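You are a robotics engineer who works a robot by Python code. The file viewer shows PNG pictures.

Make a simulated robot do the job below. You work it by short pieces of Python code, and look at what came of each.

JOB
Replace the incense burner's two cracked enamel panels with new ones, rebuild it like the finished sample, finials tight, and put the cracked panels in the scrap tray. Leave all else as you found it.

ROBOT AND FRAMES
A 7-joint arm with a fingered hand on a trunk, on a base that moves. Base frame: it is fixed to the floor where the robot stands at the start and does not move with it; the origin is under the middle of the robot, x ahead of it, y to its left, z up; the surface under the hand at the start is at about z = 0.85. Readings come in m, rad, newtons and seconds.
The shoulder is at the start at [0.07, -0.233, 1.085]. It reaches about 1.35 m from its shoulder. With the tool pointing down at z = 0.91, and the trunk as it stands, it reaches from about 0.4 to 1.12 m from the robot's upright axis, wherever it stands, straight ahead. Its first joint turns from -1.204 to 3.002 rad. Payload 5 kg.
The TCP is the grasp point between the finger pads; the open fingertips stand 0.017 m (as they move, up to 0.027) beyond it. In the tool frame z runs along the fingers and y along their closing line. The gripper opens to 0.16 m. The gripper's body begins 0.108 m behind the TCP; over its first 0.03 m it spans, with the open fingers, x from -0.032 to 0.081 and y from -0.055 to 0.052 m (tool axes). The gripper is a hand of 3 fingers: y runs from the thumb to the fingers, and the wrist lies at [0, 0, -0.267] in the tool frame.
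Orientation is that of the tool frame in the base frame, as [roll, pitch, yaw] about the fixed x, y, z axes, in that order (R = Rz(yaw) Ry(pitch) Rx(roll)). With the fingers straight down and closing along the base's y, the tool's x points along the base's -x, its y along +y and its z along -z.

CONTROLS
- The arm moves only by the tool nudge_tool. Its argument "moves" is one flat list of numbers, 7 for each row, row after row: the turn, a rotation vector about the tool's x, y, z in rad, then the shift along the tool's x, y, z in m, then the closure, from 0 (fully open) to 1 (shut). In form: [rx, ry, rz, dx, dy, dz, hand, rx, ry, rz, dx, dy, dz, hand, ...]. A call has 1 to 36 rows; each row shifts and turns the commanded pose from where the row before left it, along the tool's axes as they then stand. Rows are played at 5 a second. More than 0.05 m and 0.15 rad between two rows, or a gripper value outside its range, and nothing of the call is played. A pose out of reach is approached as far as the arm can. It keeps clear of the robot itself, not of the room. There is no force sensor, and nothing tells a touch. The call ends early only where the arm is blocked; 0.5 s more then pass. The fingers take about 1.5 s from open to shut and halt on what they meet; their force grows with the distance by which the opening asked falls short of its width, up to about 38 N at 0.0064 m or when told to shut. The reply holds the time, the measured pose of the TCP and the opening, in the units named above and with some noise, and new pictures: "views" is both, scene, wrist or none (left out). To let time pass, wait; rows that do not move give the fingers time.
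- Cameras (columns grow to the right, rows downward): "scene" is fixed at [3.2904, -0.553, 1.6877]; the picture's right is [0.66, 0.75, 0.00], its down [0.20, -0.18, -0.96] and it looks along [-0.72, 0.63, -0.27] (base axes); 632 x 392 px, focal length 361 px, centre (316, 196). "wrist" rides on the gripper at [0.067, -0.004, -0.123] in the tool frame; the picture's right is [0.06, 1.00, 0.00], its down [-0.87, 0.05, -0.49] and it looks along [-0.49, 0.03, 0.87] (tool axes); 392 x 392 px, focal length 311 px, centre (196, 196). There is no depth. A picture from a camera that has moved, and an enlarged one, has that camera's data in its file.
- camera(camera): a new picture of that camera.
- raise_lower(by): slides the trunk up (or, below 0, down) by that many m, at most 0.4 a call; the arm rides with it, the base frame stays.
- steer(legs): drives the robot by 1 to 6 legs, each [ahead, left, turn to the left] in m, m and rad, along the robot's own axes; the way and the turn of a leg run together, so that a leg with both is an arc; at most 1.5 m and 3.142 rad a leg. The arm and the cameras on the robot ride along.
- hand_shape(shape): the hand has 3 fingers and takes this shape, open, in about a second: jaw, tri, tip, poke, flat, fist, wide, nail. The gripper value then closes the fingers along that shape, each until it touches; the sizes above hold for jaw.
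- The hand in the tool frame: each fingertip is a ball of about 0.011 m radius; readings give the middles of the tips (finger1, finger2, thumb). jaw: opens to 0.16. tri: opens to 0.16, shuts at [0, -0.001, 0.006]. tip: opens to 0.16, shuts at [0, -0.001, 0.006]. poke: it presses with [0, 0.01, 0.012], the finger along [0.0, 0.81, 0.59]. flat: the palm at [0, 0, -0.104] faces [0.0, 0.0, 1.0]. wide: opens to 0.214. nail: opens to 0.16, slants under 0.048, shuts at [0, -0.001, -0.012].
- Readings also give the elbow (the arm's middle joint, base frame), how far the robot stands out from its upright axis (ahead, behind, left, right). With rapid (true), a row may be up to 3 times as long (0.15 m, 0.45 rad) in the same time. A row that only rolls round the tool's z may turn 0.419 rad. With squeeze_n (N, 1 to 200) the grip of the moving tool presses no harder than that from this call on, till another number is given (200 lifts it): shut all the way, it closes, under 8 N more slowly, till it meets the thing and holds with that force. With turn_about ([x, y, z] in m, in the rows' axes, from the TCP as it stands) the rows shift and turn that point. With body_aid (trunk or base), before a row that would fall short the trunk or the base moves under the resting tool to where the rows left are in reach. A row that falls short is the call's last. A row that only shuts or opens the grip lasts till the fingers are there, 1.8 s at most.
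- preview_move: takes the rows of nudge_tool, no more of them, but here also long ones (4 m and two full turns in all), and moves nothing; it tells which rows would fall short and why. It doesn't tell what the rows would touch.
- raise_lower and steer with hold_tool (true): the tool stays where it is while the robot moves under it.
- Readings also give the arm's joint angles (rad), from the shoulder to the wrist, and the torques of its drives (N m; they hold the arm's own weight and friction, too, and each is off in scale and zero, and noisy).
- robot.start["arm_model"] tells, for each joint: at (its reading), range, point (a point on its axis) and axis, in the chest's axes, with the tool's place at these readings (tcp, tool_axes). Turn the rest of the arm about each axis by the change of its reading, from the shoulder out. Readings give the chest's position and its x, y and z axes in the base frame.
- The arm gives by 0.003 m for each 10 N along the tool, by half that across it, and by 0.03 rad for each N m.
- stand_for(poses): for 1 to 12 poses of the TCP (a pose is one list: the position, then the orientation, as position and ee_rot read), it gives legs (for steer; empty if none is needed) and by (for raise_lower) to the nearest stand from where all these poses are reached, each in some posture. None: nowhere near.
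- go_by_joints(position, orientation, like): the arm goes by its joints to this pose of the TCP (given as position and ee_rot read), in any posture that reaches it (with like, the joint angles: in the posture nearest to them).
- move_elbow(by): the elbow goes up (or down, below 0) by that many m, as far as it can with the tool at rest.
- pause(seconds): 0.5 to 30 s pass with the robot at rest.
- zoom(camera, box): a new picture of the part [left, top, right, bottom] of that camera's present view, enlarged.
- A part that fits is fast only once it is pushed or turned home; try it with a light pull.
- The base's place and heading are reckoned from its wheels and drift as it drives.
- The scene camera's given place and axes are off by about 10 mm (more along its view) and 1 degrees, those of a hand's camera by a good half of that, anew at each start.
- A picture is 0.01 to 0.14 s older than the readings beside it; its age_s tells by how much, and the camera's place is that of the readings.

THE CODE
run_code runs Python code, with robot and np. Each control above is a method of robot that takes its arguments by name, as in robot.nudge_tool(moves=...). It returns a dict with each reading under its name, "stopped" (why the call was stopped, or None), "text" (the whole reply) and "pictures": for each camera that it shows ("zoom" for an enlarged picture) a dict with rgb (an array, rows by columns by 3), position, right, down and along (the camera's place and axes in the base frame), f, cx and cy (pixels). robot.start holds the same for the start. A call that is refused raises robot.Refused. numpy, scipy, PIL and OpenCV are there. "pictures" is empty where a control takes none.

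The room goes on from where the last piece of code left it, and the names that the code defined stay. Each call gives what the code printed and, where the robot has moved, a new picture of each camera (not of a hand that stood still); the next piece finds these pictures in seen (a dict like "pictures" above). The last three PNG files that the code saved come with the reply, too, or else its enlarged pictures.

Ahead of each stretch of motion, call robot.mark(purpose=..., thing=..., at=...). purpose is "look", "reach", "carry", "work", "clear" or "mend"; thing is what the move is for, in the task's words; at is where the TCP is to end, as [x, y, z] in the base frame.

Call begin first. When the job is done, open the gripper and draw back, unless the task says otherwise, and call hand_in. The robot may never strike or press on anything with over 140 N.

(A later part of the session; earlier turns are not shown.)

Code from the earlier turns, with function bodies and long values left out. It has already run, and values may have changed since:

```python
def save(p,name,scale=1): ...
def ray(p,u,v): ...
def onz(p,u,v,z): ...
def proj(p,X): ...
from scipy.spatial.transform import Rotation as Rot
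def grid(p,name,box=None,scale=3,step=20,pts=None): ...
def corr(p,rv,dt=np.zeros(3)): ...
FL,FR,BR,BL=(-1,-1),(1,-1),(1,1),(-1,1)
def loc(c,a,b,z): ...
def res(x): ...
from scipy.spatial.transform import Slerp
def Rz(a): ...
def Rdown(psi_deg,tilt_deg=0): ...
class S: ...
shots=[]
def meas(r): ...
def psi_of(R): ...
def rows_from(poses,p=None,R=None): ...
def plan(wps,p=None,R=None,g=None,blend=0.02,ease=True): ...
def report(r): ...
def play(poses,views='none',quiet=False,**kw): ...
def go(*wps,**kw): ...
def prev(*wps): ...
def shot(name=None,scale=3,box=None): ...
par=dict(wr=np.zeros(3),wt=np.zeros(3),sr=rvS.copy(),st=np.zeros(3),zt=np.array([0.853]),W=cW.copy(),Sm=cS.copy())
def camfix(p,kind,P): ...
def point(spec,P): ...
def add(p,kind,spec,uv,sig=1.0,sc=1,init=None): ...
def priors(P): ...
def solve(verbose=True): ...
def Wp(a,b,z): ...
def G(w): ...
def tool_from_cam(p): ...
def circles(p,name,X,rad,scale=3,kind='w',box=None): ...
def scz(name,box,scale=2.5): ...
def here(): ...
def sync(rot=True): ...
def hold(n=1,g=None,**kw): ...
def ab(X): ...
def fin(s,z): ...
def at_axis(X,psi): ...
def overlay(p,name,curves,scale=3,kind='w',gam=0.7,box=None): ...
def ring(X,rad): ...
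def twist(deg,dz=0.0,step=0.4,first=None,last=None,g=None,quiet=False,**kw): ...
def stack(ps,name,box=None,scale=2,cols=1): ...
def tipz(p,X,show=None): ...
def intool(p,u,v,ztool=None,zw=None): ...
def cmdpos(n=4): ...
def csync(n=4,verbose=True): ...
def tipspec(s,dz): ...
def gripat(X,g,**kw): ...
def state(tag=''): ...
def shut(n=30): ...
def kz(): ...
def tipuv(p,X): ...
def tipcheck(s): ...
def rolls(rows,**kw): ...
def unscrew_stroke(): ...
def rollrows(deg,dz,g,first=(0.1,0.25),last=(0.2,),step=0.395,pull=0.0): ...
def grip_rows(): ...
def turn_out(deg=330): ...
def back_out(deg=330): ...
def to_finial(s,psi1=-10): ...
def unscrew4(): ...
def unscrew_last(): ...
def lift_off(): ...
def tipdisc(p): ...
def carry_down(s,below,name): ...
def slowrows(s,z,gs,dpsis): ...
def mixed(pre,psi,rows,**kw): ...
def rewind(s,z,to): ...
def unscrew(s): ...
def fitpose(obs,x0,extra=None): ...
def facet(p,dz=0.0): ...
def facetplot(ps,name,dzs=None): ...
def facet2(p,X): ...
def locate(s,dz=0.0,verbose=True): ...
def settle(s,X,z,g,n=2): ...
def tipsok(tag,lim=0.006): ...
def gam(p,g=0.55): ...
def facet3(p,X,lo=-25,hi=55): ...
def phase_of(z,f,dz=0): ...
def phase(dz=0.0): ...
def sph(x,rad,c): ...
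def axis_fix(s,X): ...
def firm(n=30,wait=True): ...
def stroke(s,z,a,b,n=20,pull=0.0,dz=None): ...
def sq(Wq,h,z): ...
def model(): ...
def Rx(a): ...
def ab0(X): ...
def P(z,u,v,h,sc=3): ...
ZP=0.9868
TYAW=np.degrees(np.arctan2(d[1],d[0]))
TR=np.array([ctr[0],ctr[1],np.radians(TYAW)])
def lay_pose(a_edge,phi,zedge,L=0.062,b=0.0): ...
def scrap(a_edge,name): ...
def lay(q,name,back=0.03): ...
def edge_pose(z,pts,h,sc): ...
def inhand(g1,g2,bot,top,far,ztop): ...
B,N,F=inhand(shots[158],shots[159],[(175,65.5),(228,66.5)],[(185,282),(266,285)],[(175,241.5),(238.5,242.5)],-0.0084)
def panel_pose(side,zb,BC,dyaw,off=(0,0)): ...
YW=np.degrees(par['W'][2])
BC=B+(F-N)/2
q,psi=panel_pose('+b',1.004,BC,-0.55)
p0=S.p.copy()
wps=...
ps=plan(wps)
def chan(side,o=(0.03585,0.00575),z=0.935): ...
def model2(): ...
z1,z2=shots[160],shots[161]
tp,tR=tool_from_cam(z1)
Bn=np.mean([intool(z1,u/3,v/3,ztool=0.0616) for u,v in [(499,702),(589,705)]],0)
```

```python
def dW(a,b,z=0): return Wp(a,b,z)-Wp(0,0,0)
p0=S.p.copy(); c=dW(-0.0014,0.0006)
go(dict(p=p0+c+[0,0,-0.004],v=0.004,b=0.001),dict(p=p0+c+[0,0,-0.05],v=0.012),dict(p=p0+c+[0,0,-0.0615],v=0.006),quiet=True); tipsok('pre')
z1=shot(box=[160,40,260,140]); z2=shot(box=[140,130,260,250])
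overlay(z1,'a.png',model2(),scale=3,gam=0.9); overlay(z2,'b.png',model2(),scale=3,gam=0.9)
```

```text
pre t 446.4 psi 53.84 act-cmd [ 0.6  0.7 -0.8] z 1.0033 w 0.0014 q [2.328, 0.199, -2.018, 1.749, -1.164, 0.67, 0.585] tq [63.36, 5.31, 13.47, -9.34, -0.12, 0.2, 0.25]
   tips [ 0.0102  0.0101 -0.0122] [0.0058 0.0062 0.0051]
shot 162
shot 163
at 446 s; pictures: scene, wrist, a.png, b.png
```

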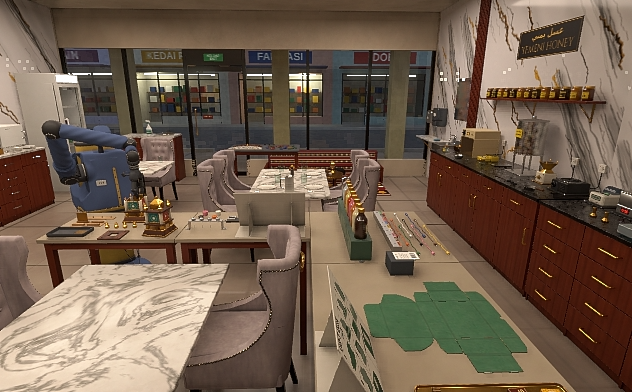

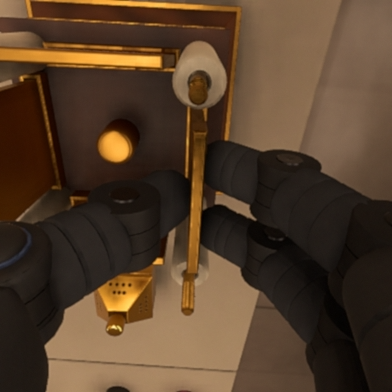

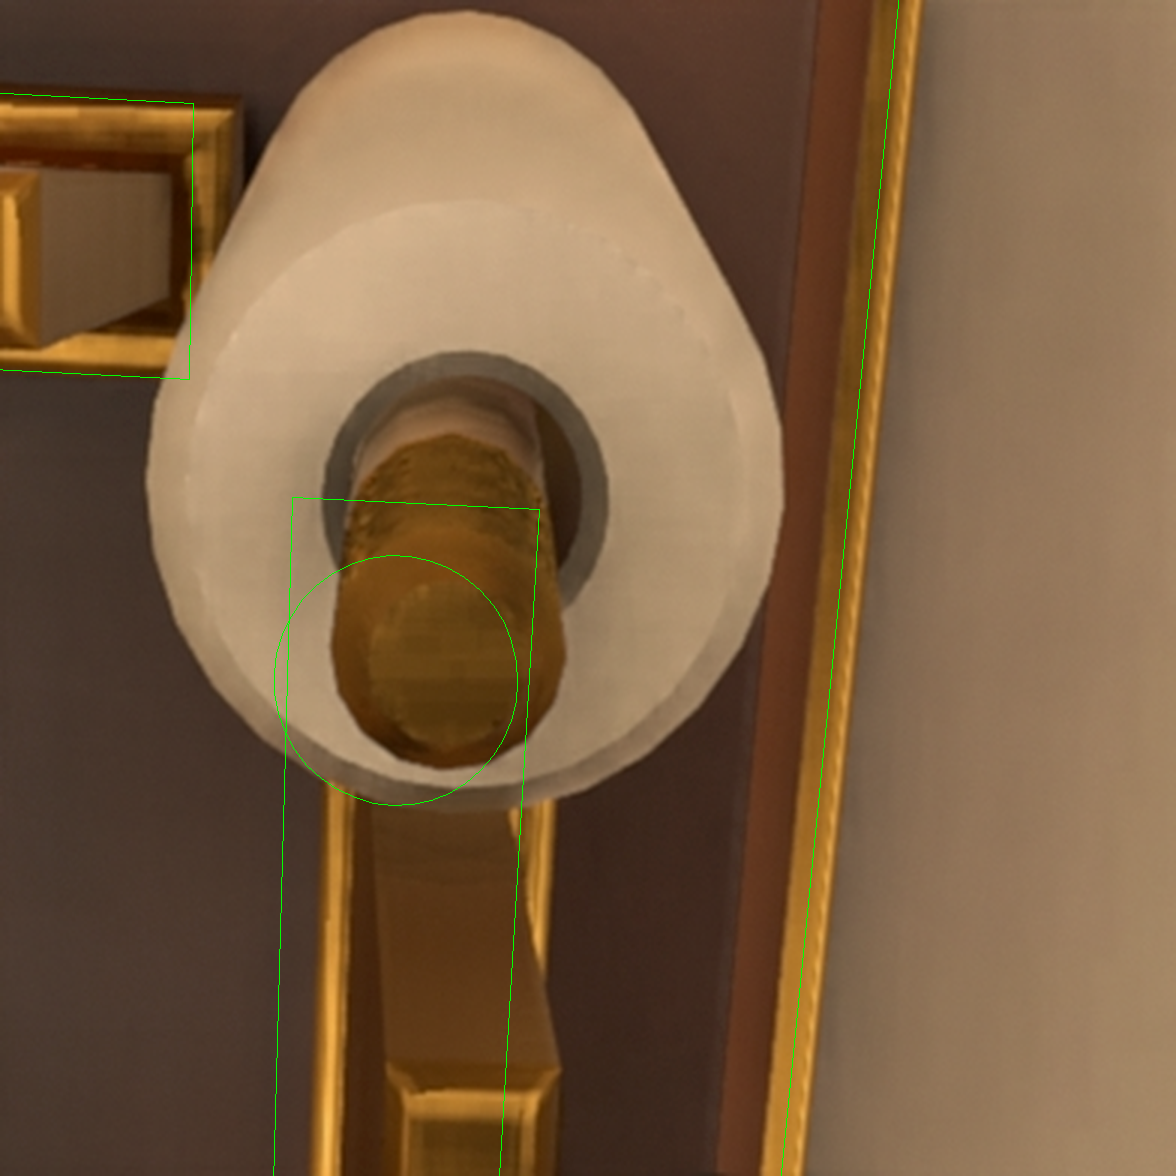

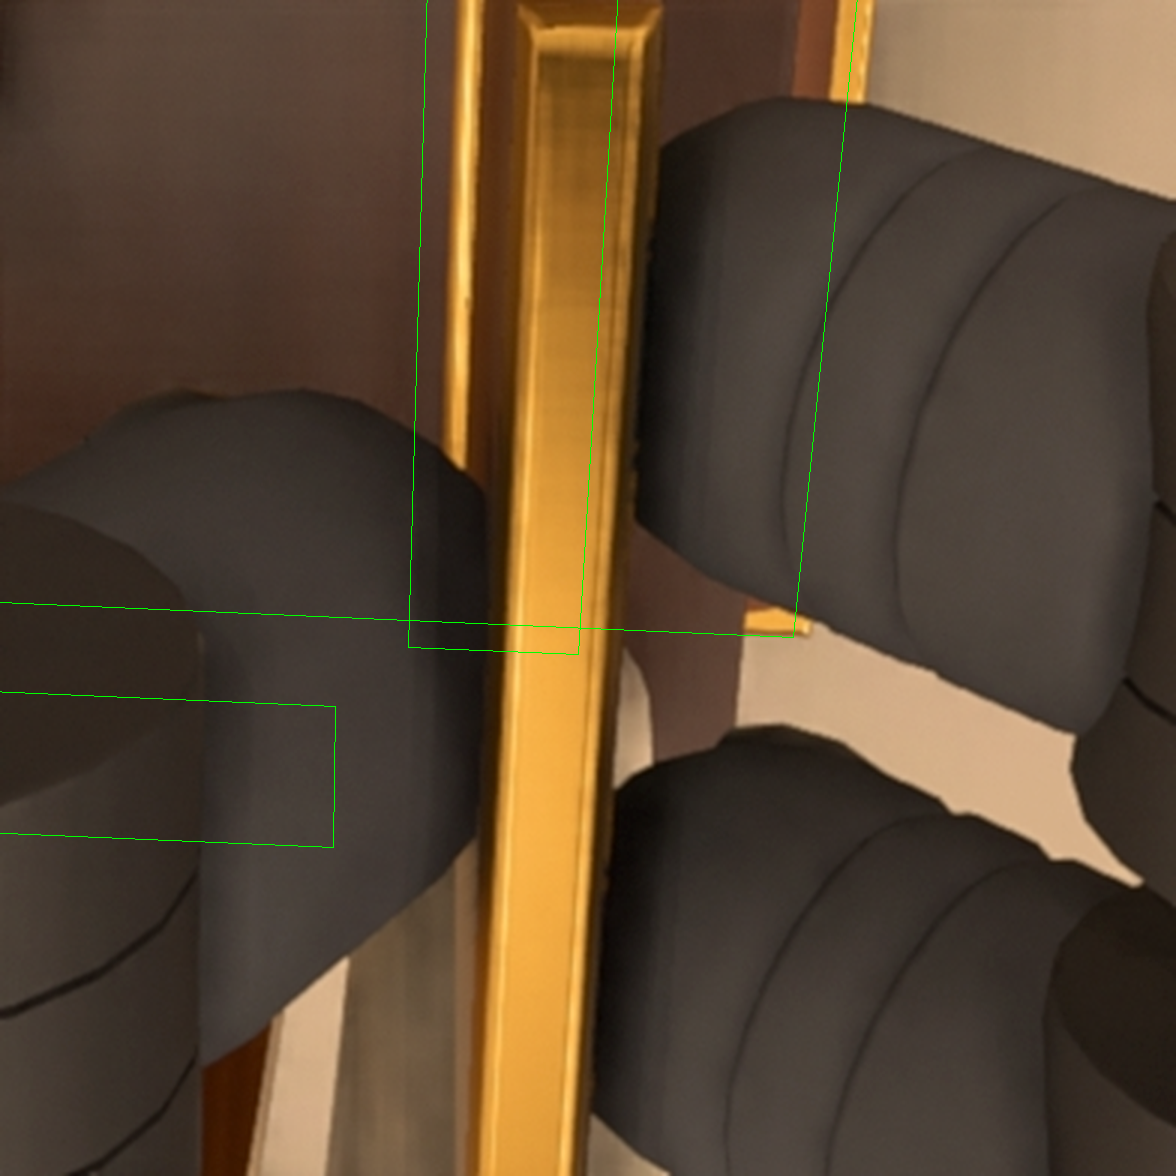

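```python
z1,z2=shots[162],shots[163]
print('stud',P(z1,447,665,1.0215))
print('chan sides',P(z1,323,800,0.935),P(z1,555,810,0.935),P(z2,446,440,0.935))
print('-a chan',P(z1,236,98,0.935),'base',P(z2,810,637,0.8613))
tp,tR=tool_from_cam(z1)
print('bottom near',ab(tp+tR@Bn)*1000,'bottom far',ab(tp+tR@(Bn+F-N))*1000)
```

```text
stud [ -46.7   47.4 1021.5]
chan sides [-21.9  42.6 935. ] [-22.   53.9 935. ] [ 20.3  42.8 935. ]
-a chan [-52.5  37.7 935. ] base [ 74.8  76.5 861.3]
bottom near [-32.38770449  46.76466329 941.59191745] bottom far [ 31.905087    46.56408364 941.81370413]
at 446 s; pictures: none, as the robot has not moved
```

```python
robot.mark(purpose='work',thing='new teal panel (into its channel)',at=list(S.p+[0,0,-0.0175]))
p0=S.p.copy(); c=dW(0,0.0017)
go(dict(p=p0+c+[0,0,-0.002],v=0.002,b=0.0005),dict(p=p0+c+[0,0,-0.012],v=0.003),quiet=True); tipsok('in 5')
za=shot(box=[160,80,260,180])
stack([shots[162],za],'a.png',scale=2,cols=2)
```

```text
in 5 t 448.0 psi 53.84 act-cmd [-0.5  1.1  0.9] z 0.993 w 0.0014 q [2.313, 0.199, -2.014, 1.761, -1.157, 0.651, 0.6] tq [63.16, 4.34, 13.75, -9.1, -0.15, 0.26, 0.2]
   tips [ 0.0102  0.0101 -0.0122] [0.0058 0.0062 0.0051]
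shot 164
at 448 s; pictures: scene, wrist, a.png
```

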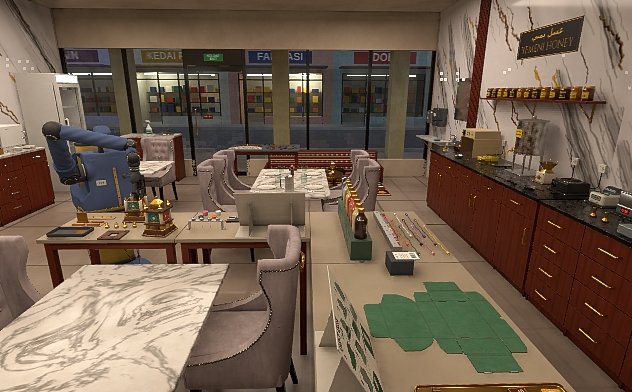

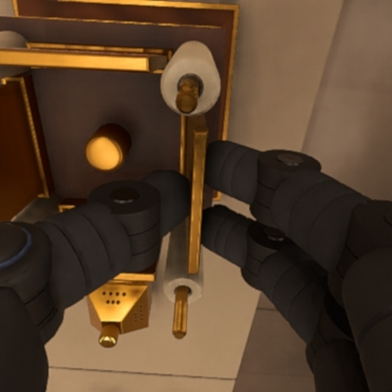

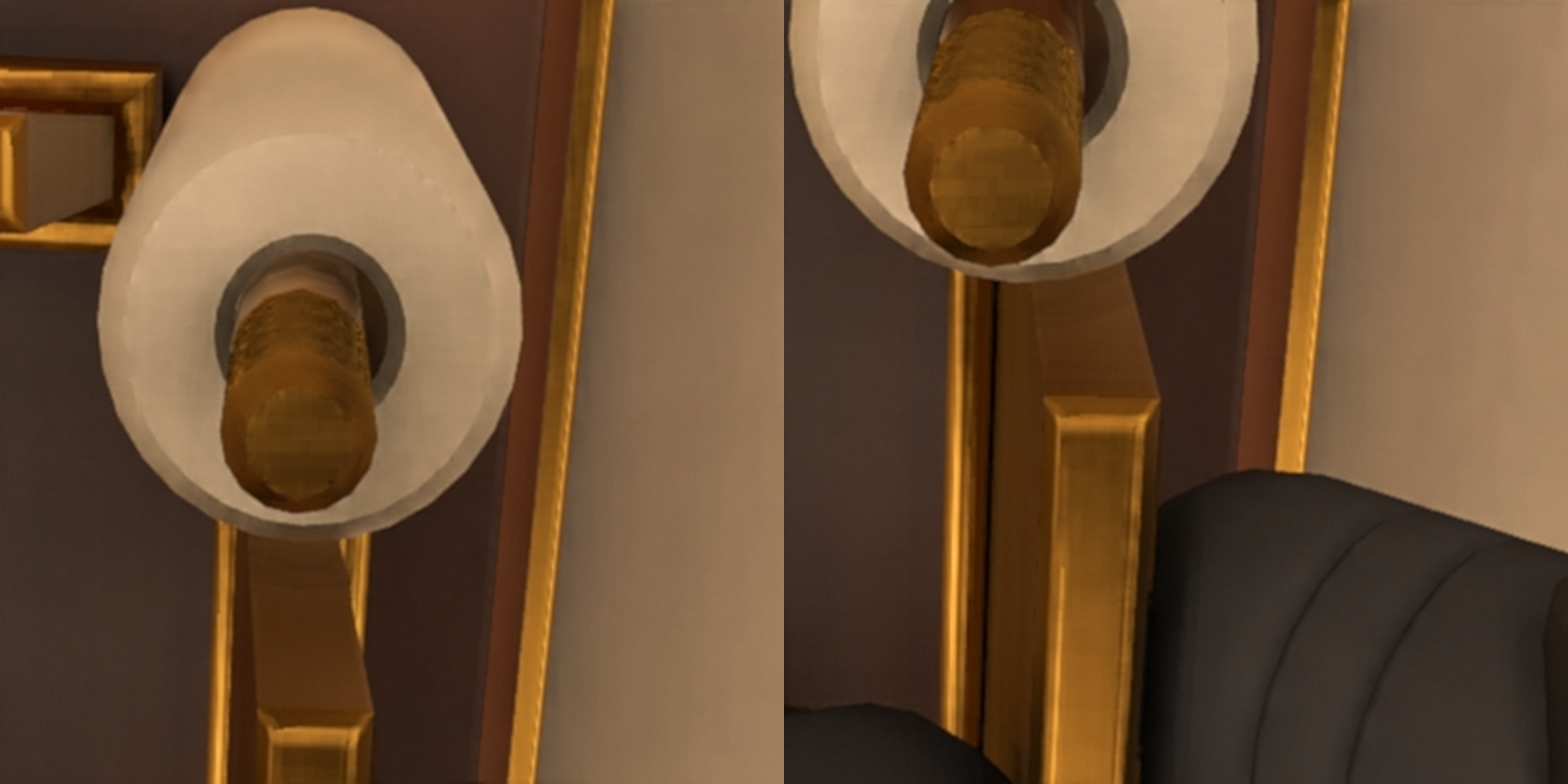

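```python
z=shots[164]; tp,tR=tool_from_cam(z)
rim=P(z,(947-784),500,0.935,sc=2); top=ab(tp+tR@((N+F)/2))*1000; print('rim',rim,'top',top.round(1))
lean=top[1]-(rim[1]+5.7); print('top outward by',lean)
p0=S.p.copy(); c=dW(0,-lean/1000)
go(dict(p=p0+c+[0,0,-0.0072],v=0.002),quiet=True); tipsok('seated')
z=shot(box=[160,80,260,180]); grid(z,'a.png',scale=2)
```

```text
rim [ -4.5  42.5 935. ] top [  -1.6   51.6 1001.4]
top outward by 3.3930346256155914
seated t 449.2 psi 53.84 act-cmd [-0.9  1.5  3.4] z 0.9883 w 0.0018 q [2.309, 0.199, -2.026, 1.765, -1.143, 0.644, 0.604] tq [58.5, 2.82, 11.49, -8.36, -0.16, 0.11, 0.16]
   tips [ 0.0102  0.0101 -0.012 ] [0.0058 0.0062 0.0035]
shot 165
at 449 s; pictures: scene, wrist, a.png
```

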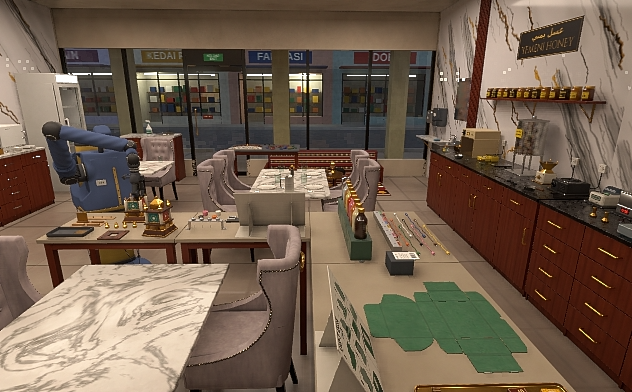

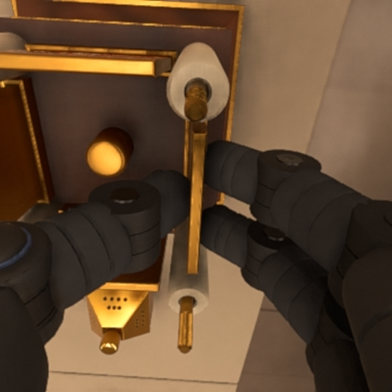

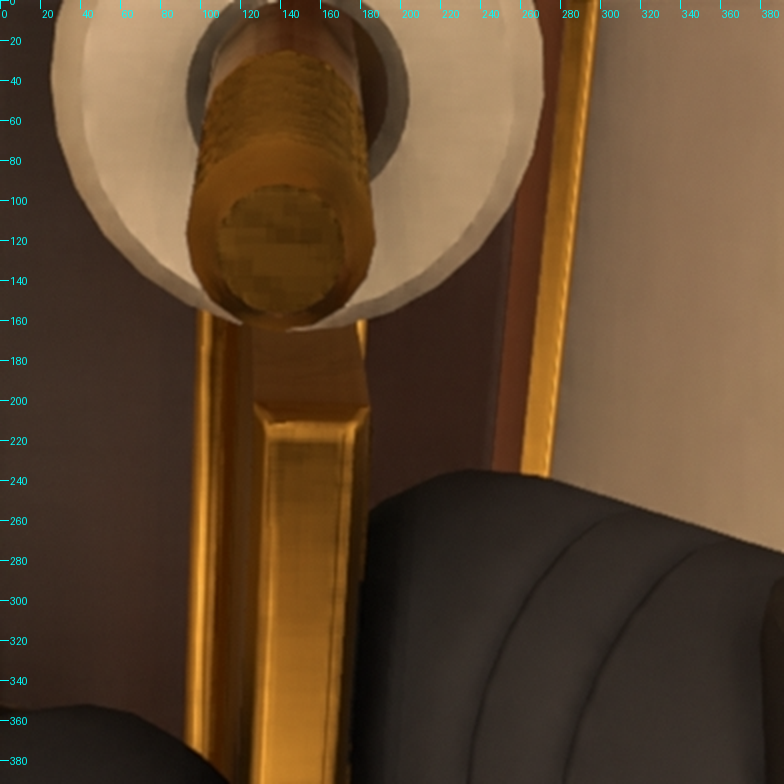

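```python
p3=robot.zoom(camera='scene',box=[122,184,154,208])['pictures']['zoom']
cv=[[Wp(-0.032,0.044,h),Wp(0.032,0.044,h)] for h in (0.9948,)]+[[Wp(-0.032,-0.0545,0.9948),Wp(0.032,-0.0545,0.9948)]]+[ring(Wp(s[0]*0.0462,s[1]*0.0462,0.998),0.0105) for s in (FL,FR,BR,BL)]
overlay(p3,'a.png',cv,scale=2.4,kind='s',gam=0.7)
za=shot(box=[160,80,230,150]); zb=shot(box=[155,230,225,300]); stack([shots[158],za,shots[159],zb],'b.png',scale=1.5,cols=2)
```

```text
shot 166
shot 167
at 449 s; pictures: a.png, b.png
```

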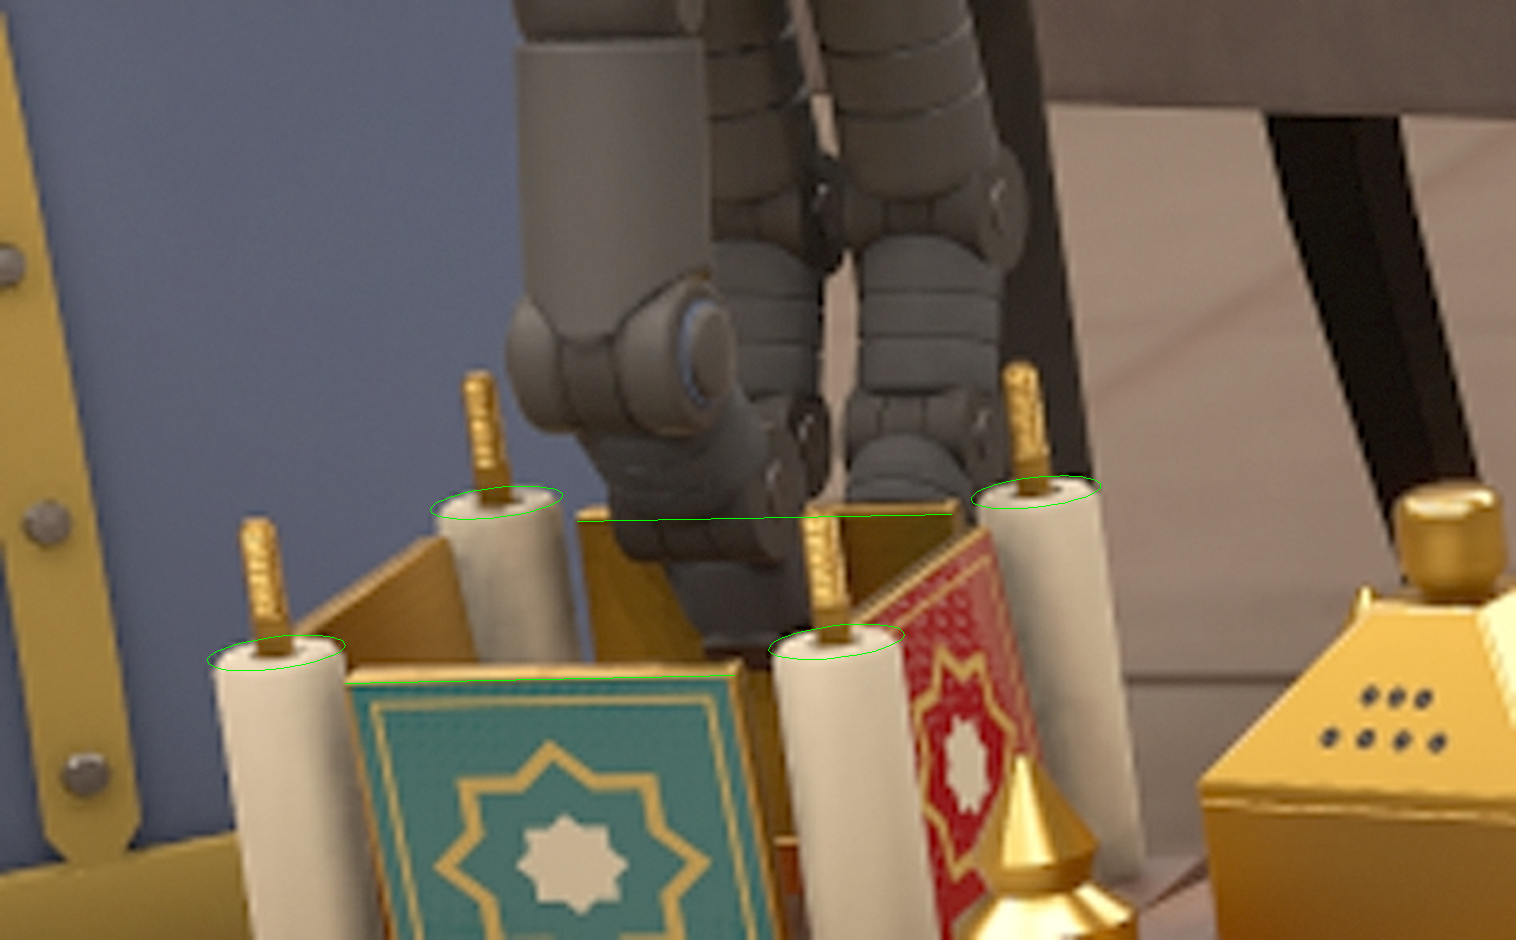

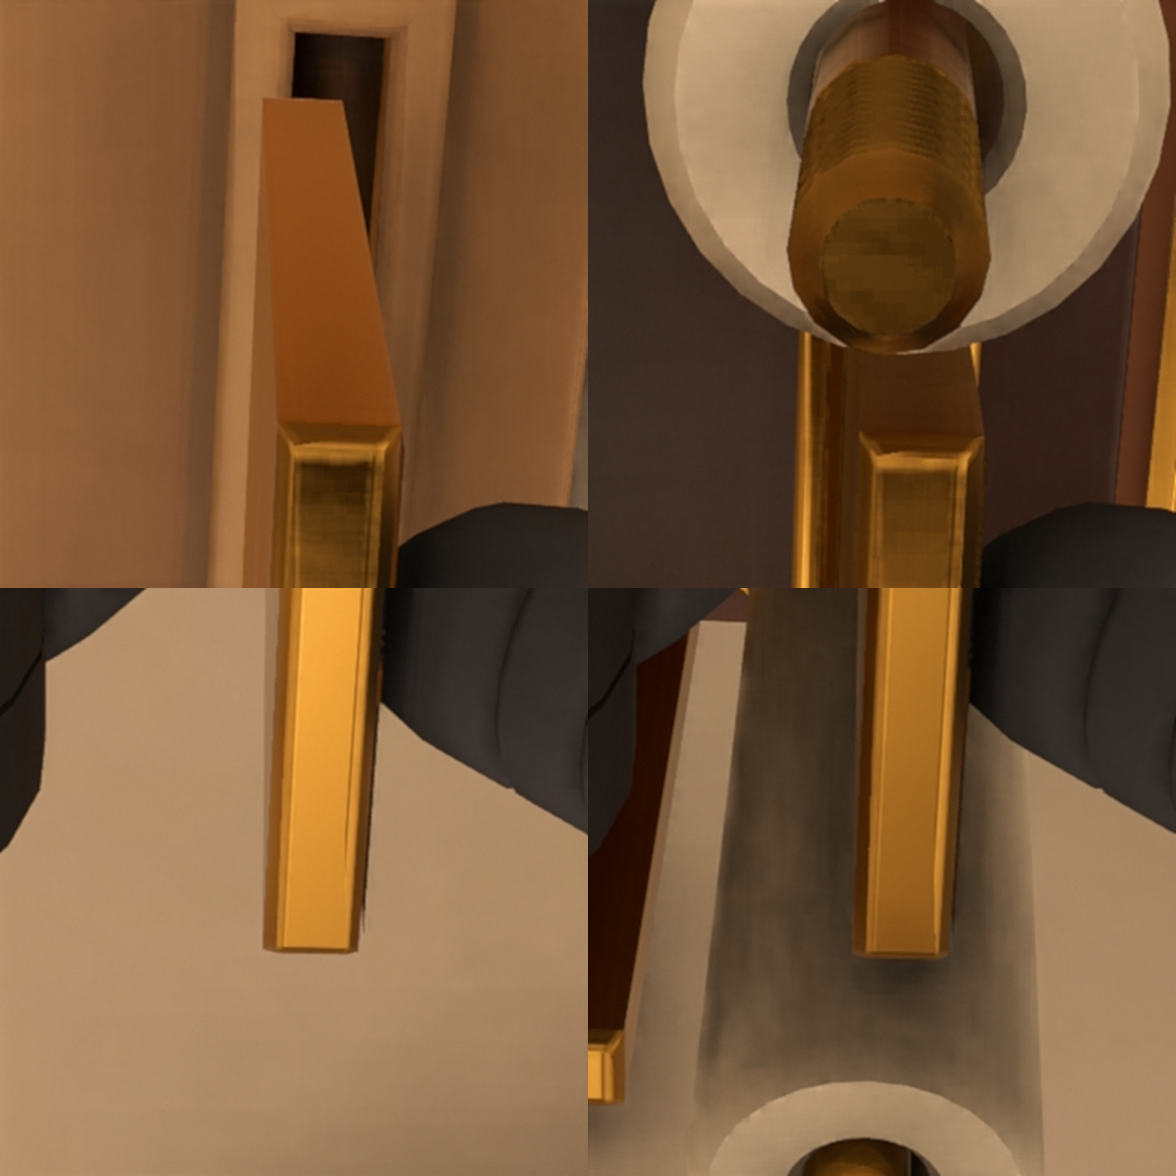

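```python
robot.mark(purpose='clear',thing='new teal panel',at=list(S.p+[0,0,0.04]))
play([(S.p+[0,0,0.002],S.R,G(0.010)),(S.p+[0,0,0.002],S.R,G(0.026))],quiet=True); csync(2)
za=shot()
par['W'][:2]=Wp(-0.0006,0.0010,0)[:2]
T=Wp(0,-0.0465+0.0008,0.992); p0=S.p.copy(); R=Rdown(YW)
robot.mark(purpose='mend',thing='whole teal panel (stand it upright)',at=list(T))
go(dict(p=[p0[0],p0[1],1.032],v=0.016,b=0.008),dict(p=Wp(0,-0.050,1.032),R=R,v=0.028,b=0.008),dict(p=Wp(0,-0.050,1.005),v=0.014,b=0.004),dict(p=Wp(0,-0.0485,0.992),v=0.008),quiet=True); S.psi=round(YW,2); tipsok('at')
zb=shot(); stack([za,zb],'a.png',scale=2,cols=2)
```

```text
csync [-0.2 -0.  -0.1] [-0.01 -0.   -0.  ] actual-cmd [-1.1  1.8  1.4]
shot 168
at t 453.0 psi 54.39 act-cmd [0.2 2.1 1.4] z 0.9934 w 0.0255 q [2.304, 0.211, -2.135, 1.614, -1.159, 0.689, 0.396] tq [67.67, 3.21, 12.65, -9.24, -0.15, 0.18, 0.24]
   tips [ 0.0234  0.0233 -0.0257] [0.0061 0.0058 0.0052]
shot 169
at 453 s; pictures: scene, wrist, a.png
```

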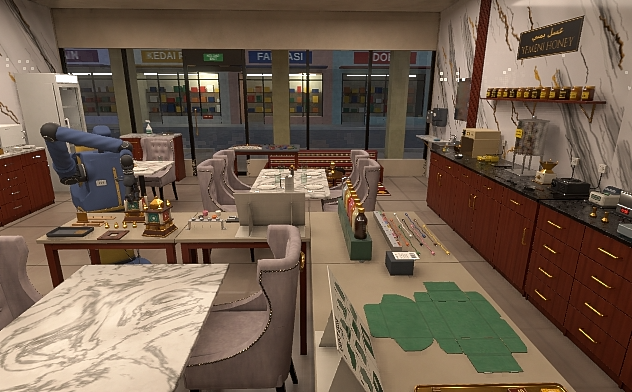

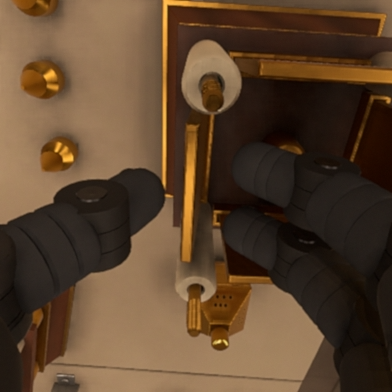

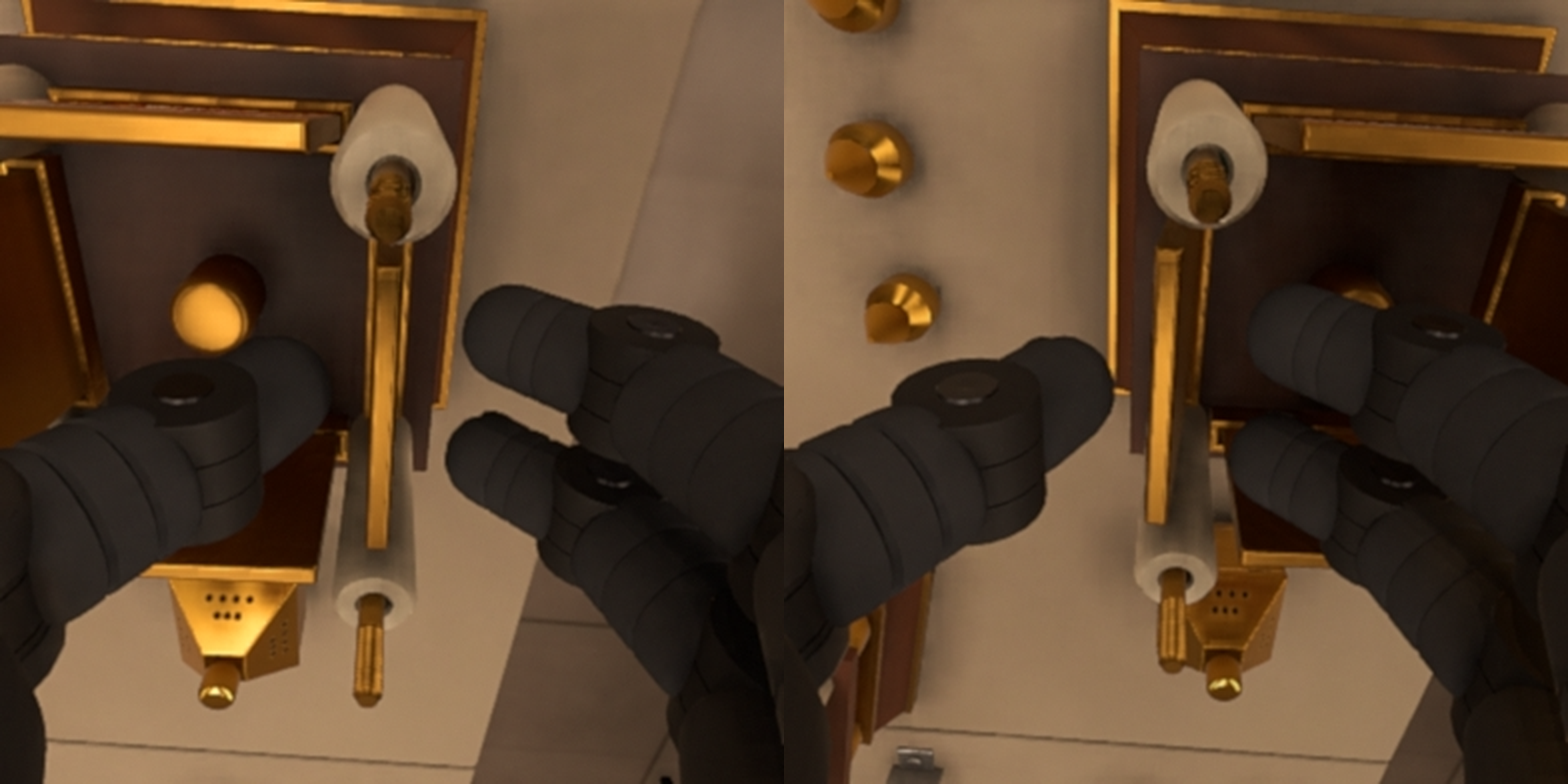

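```python
z=shots[169]; tp,tR=tool_from_cam(z)
rim=P(z,429,240,0.935,sc=2); top=P(z,384,250,0.995,sc=2); gc=ab(tp+tR@[0,-0.001,0])*1000
print(rim,top,gc); e=(rim[1]-5.7-gc[1])/1000; print('shift',e)
p1=S.p+dW(0,e*0.8)
play([(p1,S.R,G(0.016)),(p1,S.R,G(0.008)),(p1,S.R,G(0.005))],quiet=True,squeeze_n=8); tipsok('closed')
za=shot()
play([(p1,S.R,G(0.012)),(p1,S.R,G(0.026))],quiet=True)
zb=shot(); stack([za,zb],'a.png',scale=2,cols=2)
```

```text
[-16.8 -38.7 935. ] [-31.3 -50.9 995. ] [  1.80752462 -48.41482672 993.40815953]
shift 0.004014826716201299
closed t 455.1 psi 54.39 act-cmd [1.  0.7 1.9] z 0.9939 w 0.0067 q [2.306, 0.215, -2.129, 1.621, -1.159, 0.686, 0.403] tq [66.68, 2.75, 12.73, -9.26, -0.17, 0.15, 0.22]
   tips [ 0.013   0.0137 -0.0138] [0.0057 0.0056 0.0039]
shot 170
shot 171
at 456 s; pictures: scene, wrist, a.png
```

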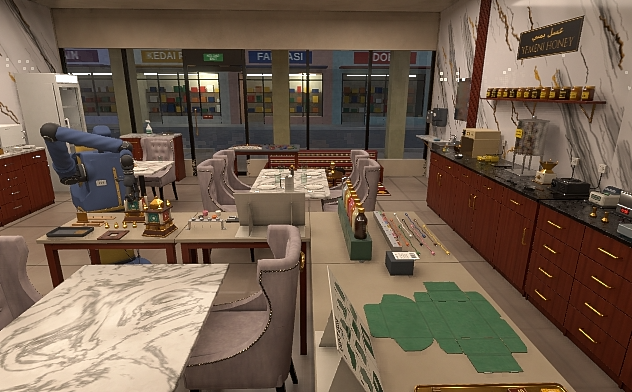

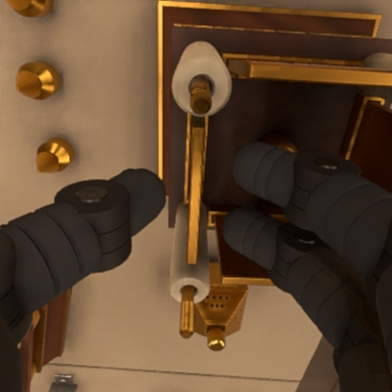

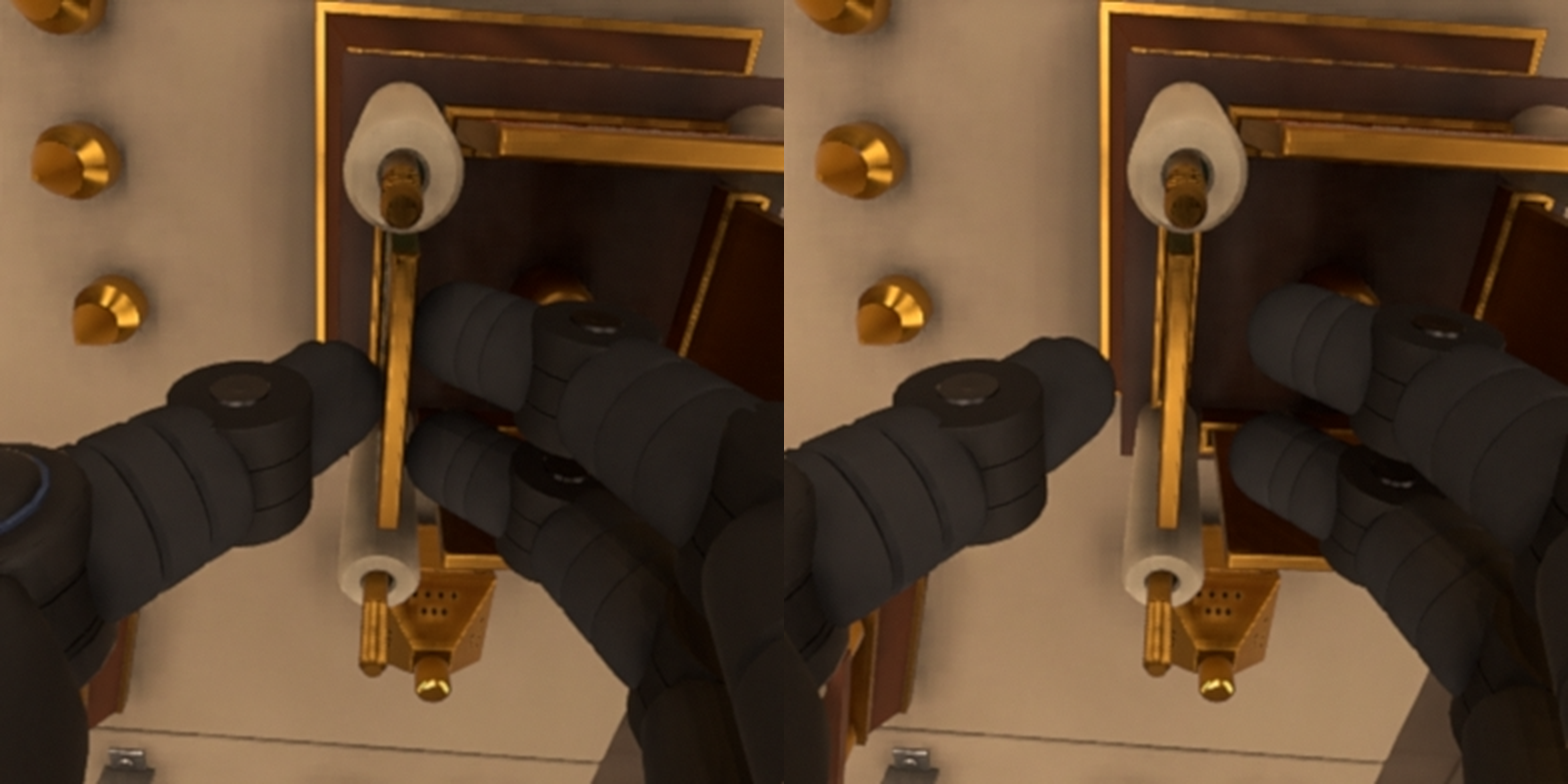

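```python
p0=S.p.copy(); psiR=round(YW+90,2); R=Rdown(psiR); A=Wp(-0.0515,0,1.04)
robot.mark(purpose='reach',thing='cracked red panel',at=list(Wp(-0.0515,0,ZP)))
go(dict(p=[p0[0],p0[1],1.058],v=0.02,b=0.006),dict(p=[A[0],A[1],1.06],R=R,w=0.3,b=0.006),dict(p=A,v=0.015),rapid=True,quiet=True); S.psi=psiR; csync(3); tipsok('over')
p=shot('a.png',scale=2.5); z=shot('b.png',scale=2.5,box=[130,70,280,220])
```

```text
csync [ 0.3 -0.1 -0. ] [-0.01  0.01 -0.01] actual-cmd [-1.8  0.2  0.7]
over t 459.0 psi 144.39 act-cmd [-1.8  0.2  0.7] z 1.0407 w 0.0259 q [2.515, 0.215, -2.257, 1.789, -0.953, 0.799, -1.016] tq [57.46, 2.77, 10.54, -10.51, -0.17, 0.08, 0.21]
   tips [ 0.024   0.0235 -0.0243] [0.0069 0.0064 0.0049]
shot 172
shot 173
at 459 s; pictures: scene, wrist, a.png, b.png
```

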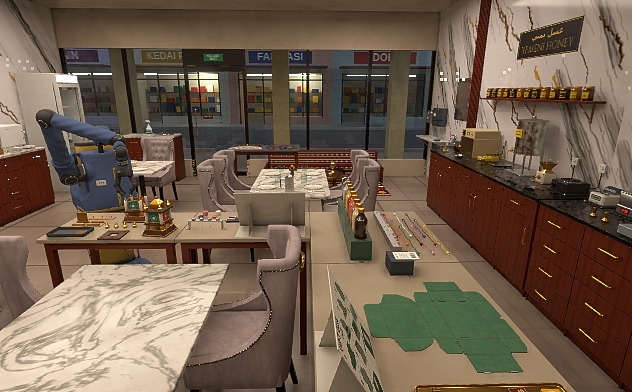

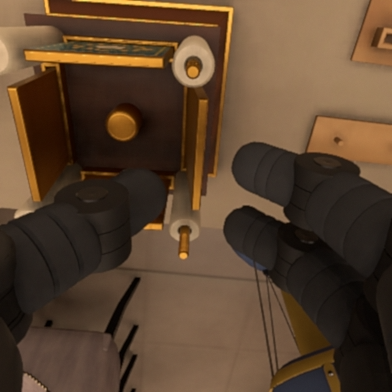

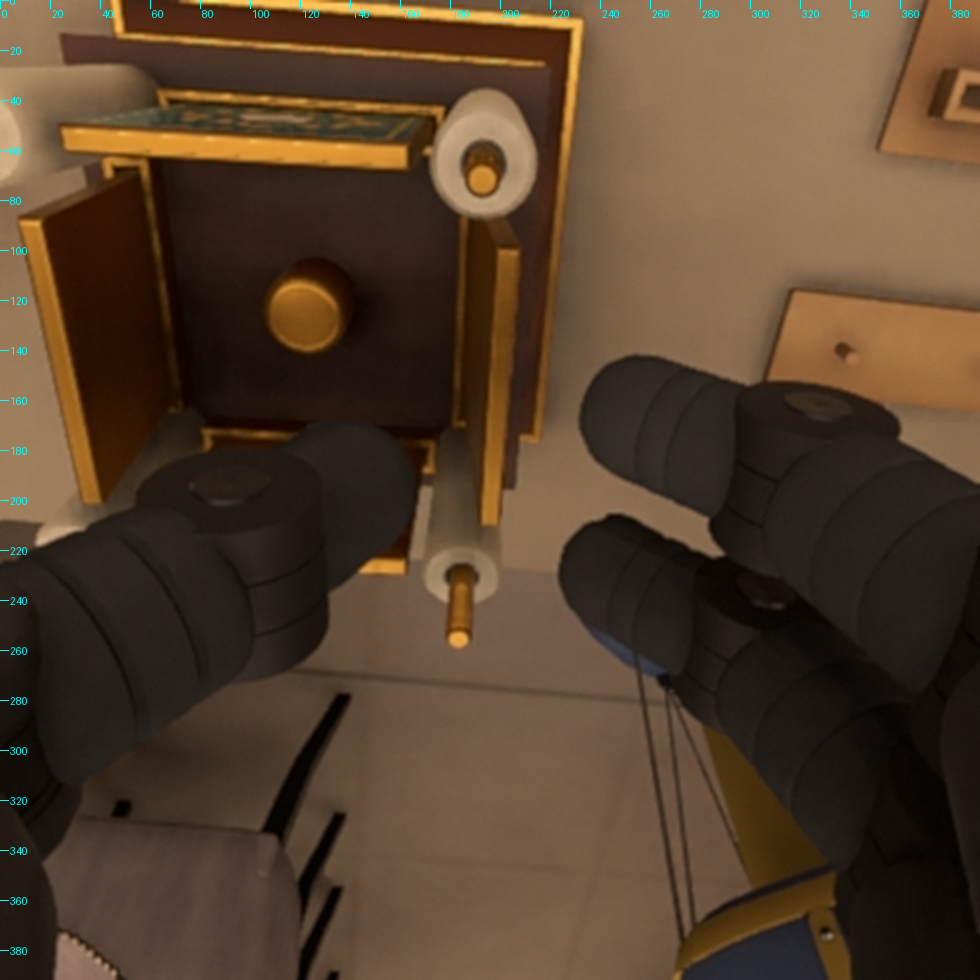

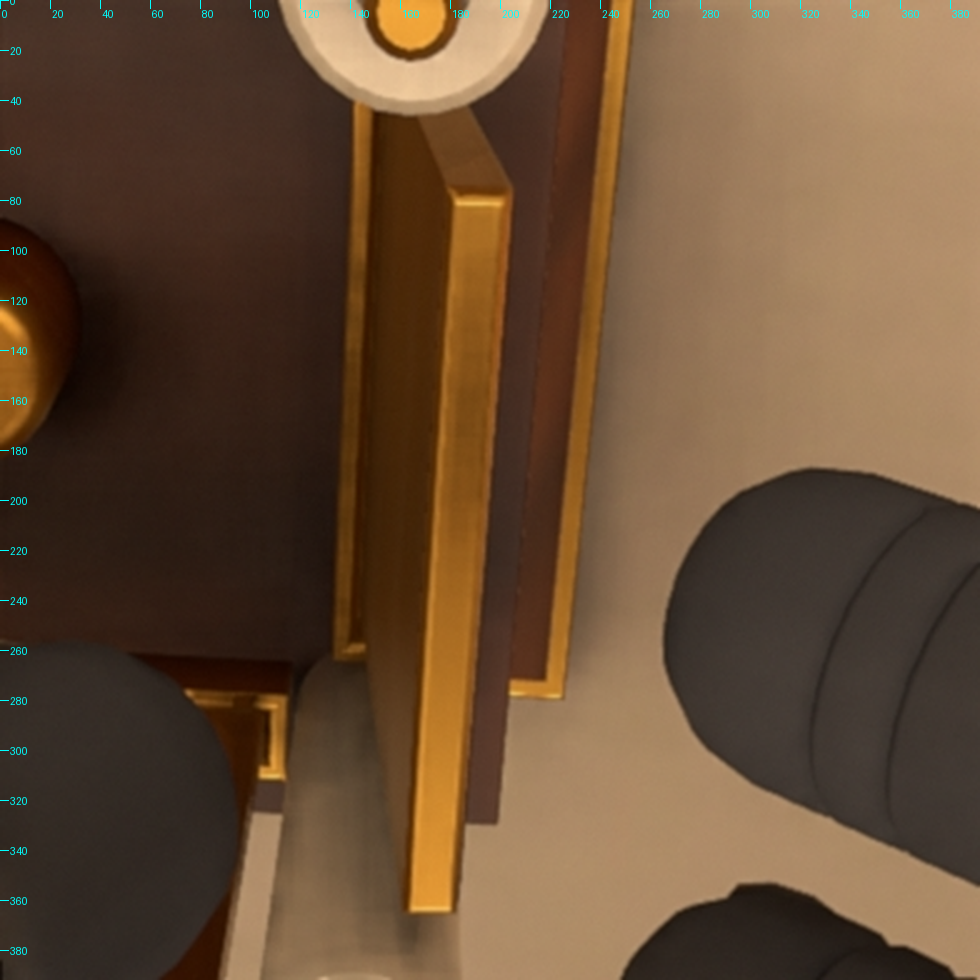

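```python
C,ps_=edge_pose(shots[173],[(449,188),(514,189),(403,912),(458,914)],0.995,2.5); print(ab(C)*1000)
print('studs',P(shots[172],481,179,1.0215,2.5),P(shots[172],458,639,1.0215,2.5),'teal top',P(shots[172],410,158,0.995,2.5))
e=here()[0]-S.p
T=np.array([C[0],C[1],ZP])+dW(0.0012,0)+S.R@[0,0.0012,0]-0.5*np.array([e[0],e[1],0])
go(dict(p=T+[0,0,0.03],v=0.015,b=0.008),dict(p=T+[0,0,0.007],v=0.013),dict(p=T,v=0.006),quiet=True)
hold(1,g=1.0,squeeze_n=9,quiet=True); tipsok('grip'); csync(2)
pb=shot()
ps,q,pa=scrap(-0.002,'cracked red panel')
stack([pb,pa],'a.png',scale=2,cols=2)
```

```text
len 0.0641 thick 0.0049 0.005 centre [ 0.712  -0.0038  0.995 ] psi 144.45
[-5.37810500e+01  8.01829501e-01  9.95000000e+02]
studs [ -47.7  -46.9 1021.5] [ -47.8   45.8 1021.5] teal top [-34.1 -46.3 995. ]
grip t 461.9 psi 144.39 act-cmd [-0.1  0.6 -0.8] z 0.986 w 0.003 q [2.45, 0.229, -2.255, 1.834, -0.93, 0.71, -0.981] tq [59.25, 1.9, 11.18, -9.97, -0.27, 0.2, 0.24]
   tips [ 0.0106  0.0099 -0.0132] [0.0061 0.0057 0.0036]
csync [-0.1  0.  -0.3] [ 0.01 -0.01 -0.01] actual-cmd [ 0.   0.6 -0.5]
shot 174
16mm t 463.1 psi 144.39 act-cmd [-0.6  0.4  3. ] z 1.0055 w 0.0018 q [2.47, 0.229, -2.25, 1.824, -0.944, 0.737, -0.991] tq [58.79, 1.64, 11.14, -10.5, -0.23, 0.23, 0.21]
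   tips [ 0.0087  0.0099 -0.0132] [0.0056 0.0057 0.0036]
shot 175
lowest over burner 1.0463296912965037
at 463 s; pictures: scene, wrist, a.png
```

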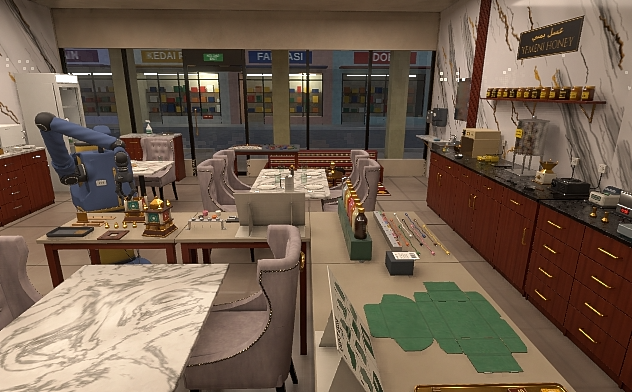

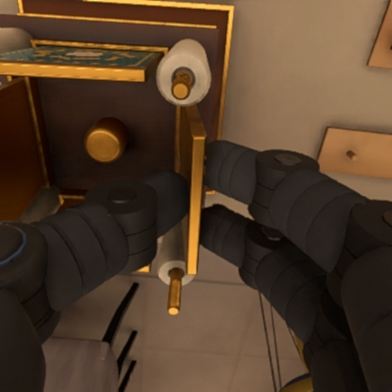

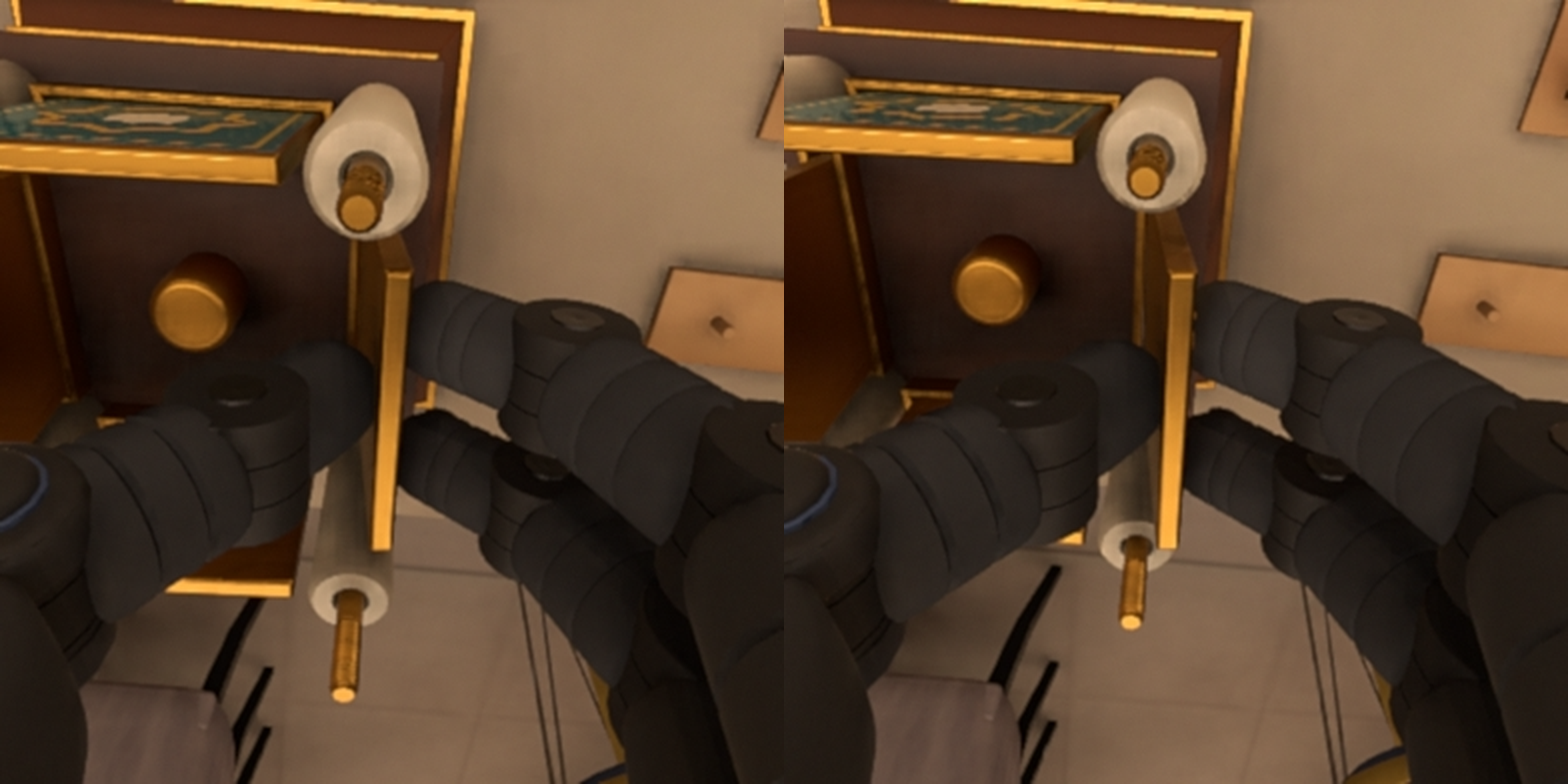

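```python
def inT(X):
    d=np.array(X)[:2]-TR[:2]; c,s=np.cos(TR[2]),np.sin(TR[2]); return (np.array([c*d[0]+s*d[1],-s*d[0]+c*d[1]])*1000).round(0)
c=camfix(shots[153],'w',par)
print([inT(onz(c,u/2,v/2,0.8605)) for u,v in [(308,152),(492,206),(458,432),(305,350)]])
print('rim',[inT(onz(c,u/2,v/2,0.874)) for u,v in [(228,45),(780,85),(243,340),(600,650)]])
```

```text
[array([ 88., -35.]), array([ 20., -33.]), array([21., 30.]), array([91., 31.])]
rim [array([107., -61.]), array([-35., -63.]), array([109.,  30.]), array([-37.,  55.])]
at 463 s; pictures: none, as the robot has not moved
```

```python
p0=S.p-[0,0,0.016]; R0=S.R.copy(); q=lay_pose(0.007,45,0.857)
mid=q['p']+[0,0,0.08]; h=p0+(mid-p0)*0.4; Rh=Slerp([0,1],Rot.from_matrix(np.array([R0,q['R']])))(0.45).as_matrix()
wps=[dict(p=p0+[0,0,0.075],v=0.018,b=0.005),dict(p=p0+[0,0,0.12],v=0.03,b=0.018),dict(p=[h[0],h[1],1.09],R=Rh,v=0.04,b=0.05),dict(p=mid,R=q['R'],v=0.04,w=0.13,b=0.04),dict(p=q['p']+[0,0,0.02],v=0.028),dict(p=q['p']+[0,0,0.008],v=0.008)]
ps=plan(wps); print(robot.preview_move(moves=rows_from(ps))['text'][:40])
lowb=min(ab(p_+R_@[x,0,0.064])[2] for p_,R_,g_ in ps if np.linalg.norm((p_-p0)[:2])>0.004 for x in (-.032,0,.032) if np.abs(ab(p_+R_@[x,0,0.064])[:2]).max()<0.075)
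lowr=min((p_+R_@[x,y,z])[2] for p_,R_,g_ in ps for x in(-.033,.033) for y,z in [(0,0.064),(0.045,-0.005),(0.06,-0.04),(0.06,-0.15)] if -0.11<ab0(p_+R_@[x,y,z])[1] and ab0(p_+R_@[x,y,z])[0]<-0.15)
print(lowb,lowr); assert lowb>1.03 and lowr>0.95
play(ps); S.psi=TYAW+90; tipsok('over tray')
p=shot('a.png',scale=2); p2=scz('b.png',[30,195,110,245],scale=2.2)
```

```text
every row is in reach
fingertips at the 
1.0401176925646123 1.0641343898541935
t 467.4 stopped None pos [ 0.7348 -0.3776  0.9097] err mm [-1.2 -0.7  1.6] roterr [0.15 0.17 0.04] psi 140.8 w 0.0017 q [2.229, 1.374, -2.135, 2.059, -0.796, 0.267, -1.637]
over tray t 467.4 psi 140.70903115657302 act-cmd [-1.6  0.4  1.8] z 0.91 w 0.0017 q [2.229, 1.374, -2.135, 2.059, -0.796, 0.267, -1.637] tq [38.76, -28.86, 19.02, -3.62, 1.78, 0.21, 0.21]
   tips [ 0.0087  0.0099 -0.0132] [0.0056 0.0057 0.0036]
shot 176
at 467 s; pictures: scene, wrist, a.png, b.png
```

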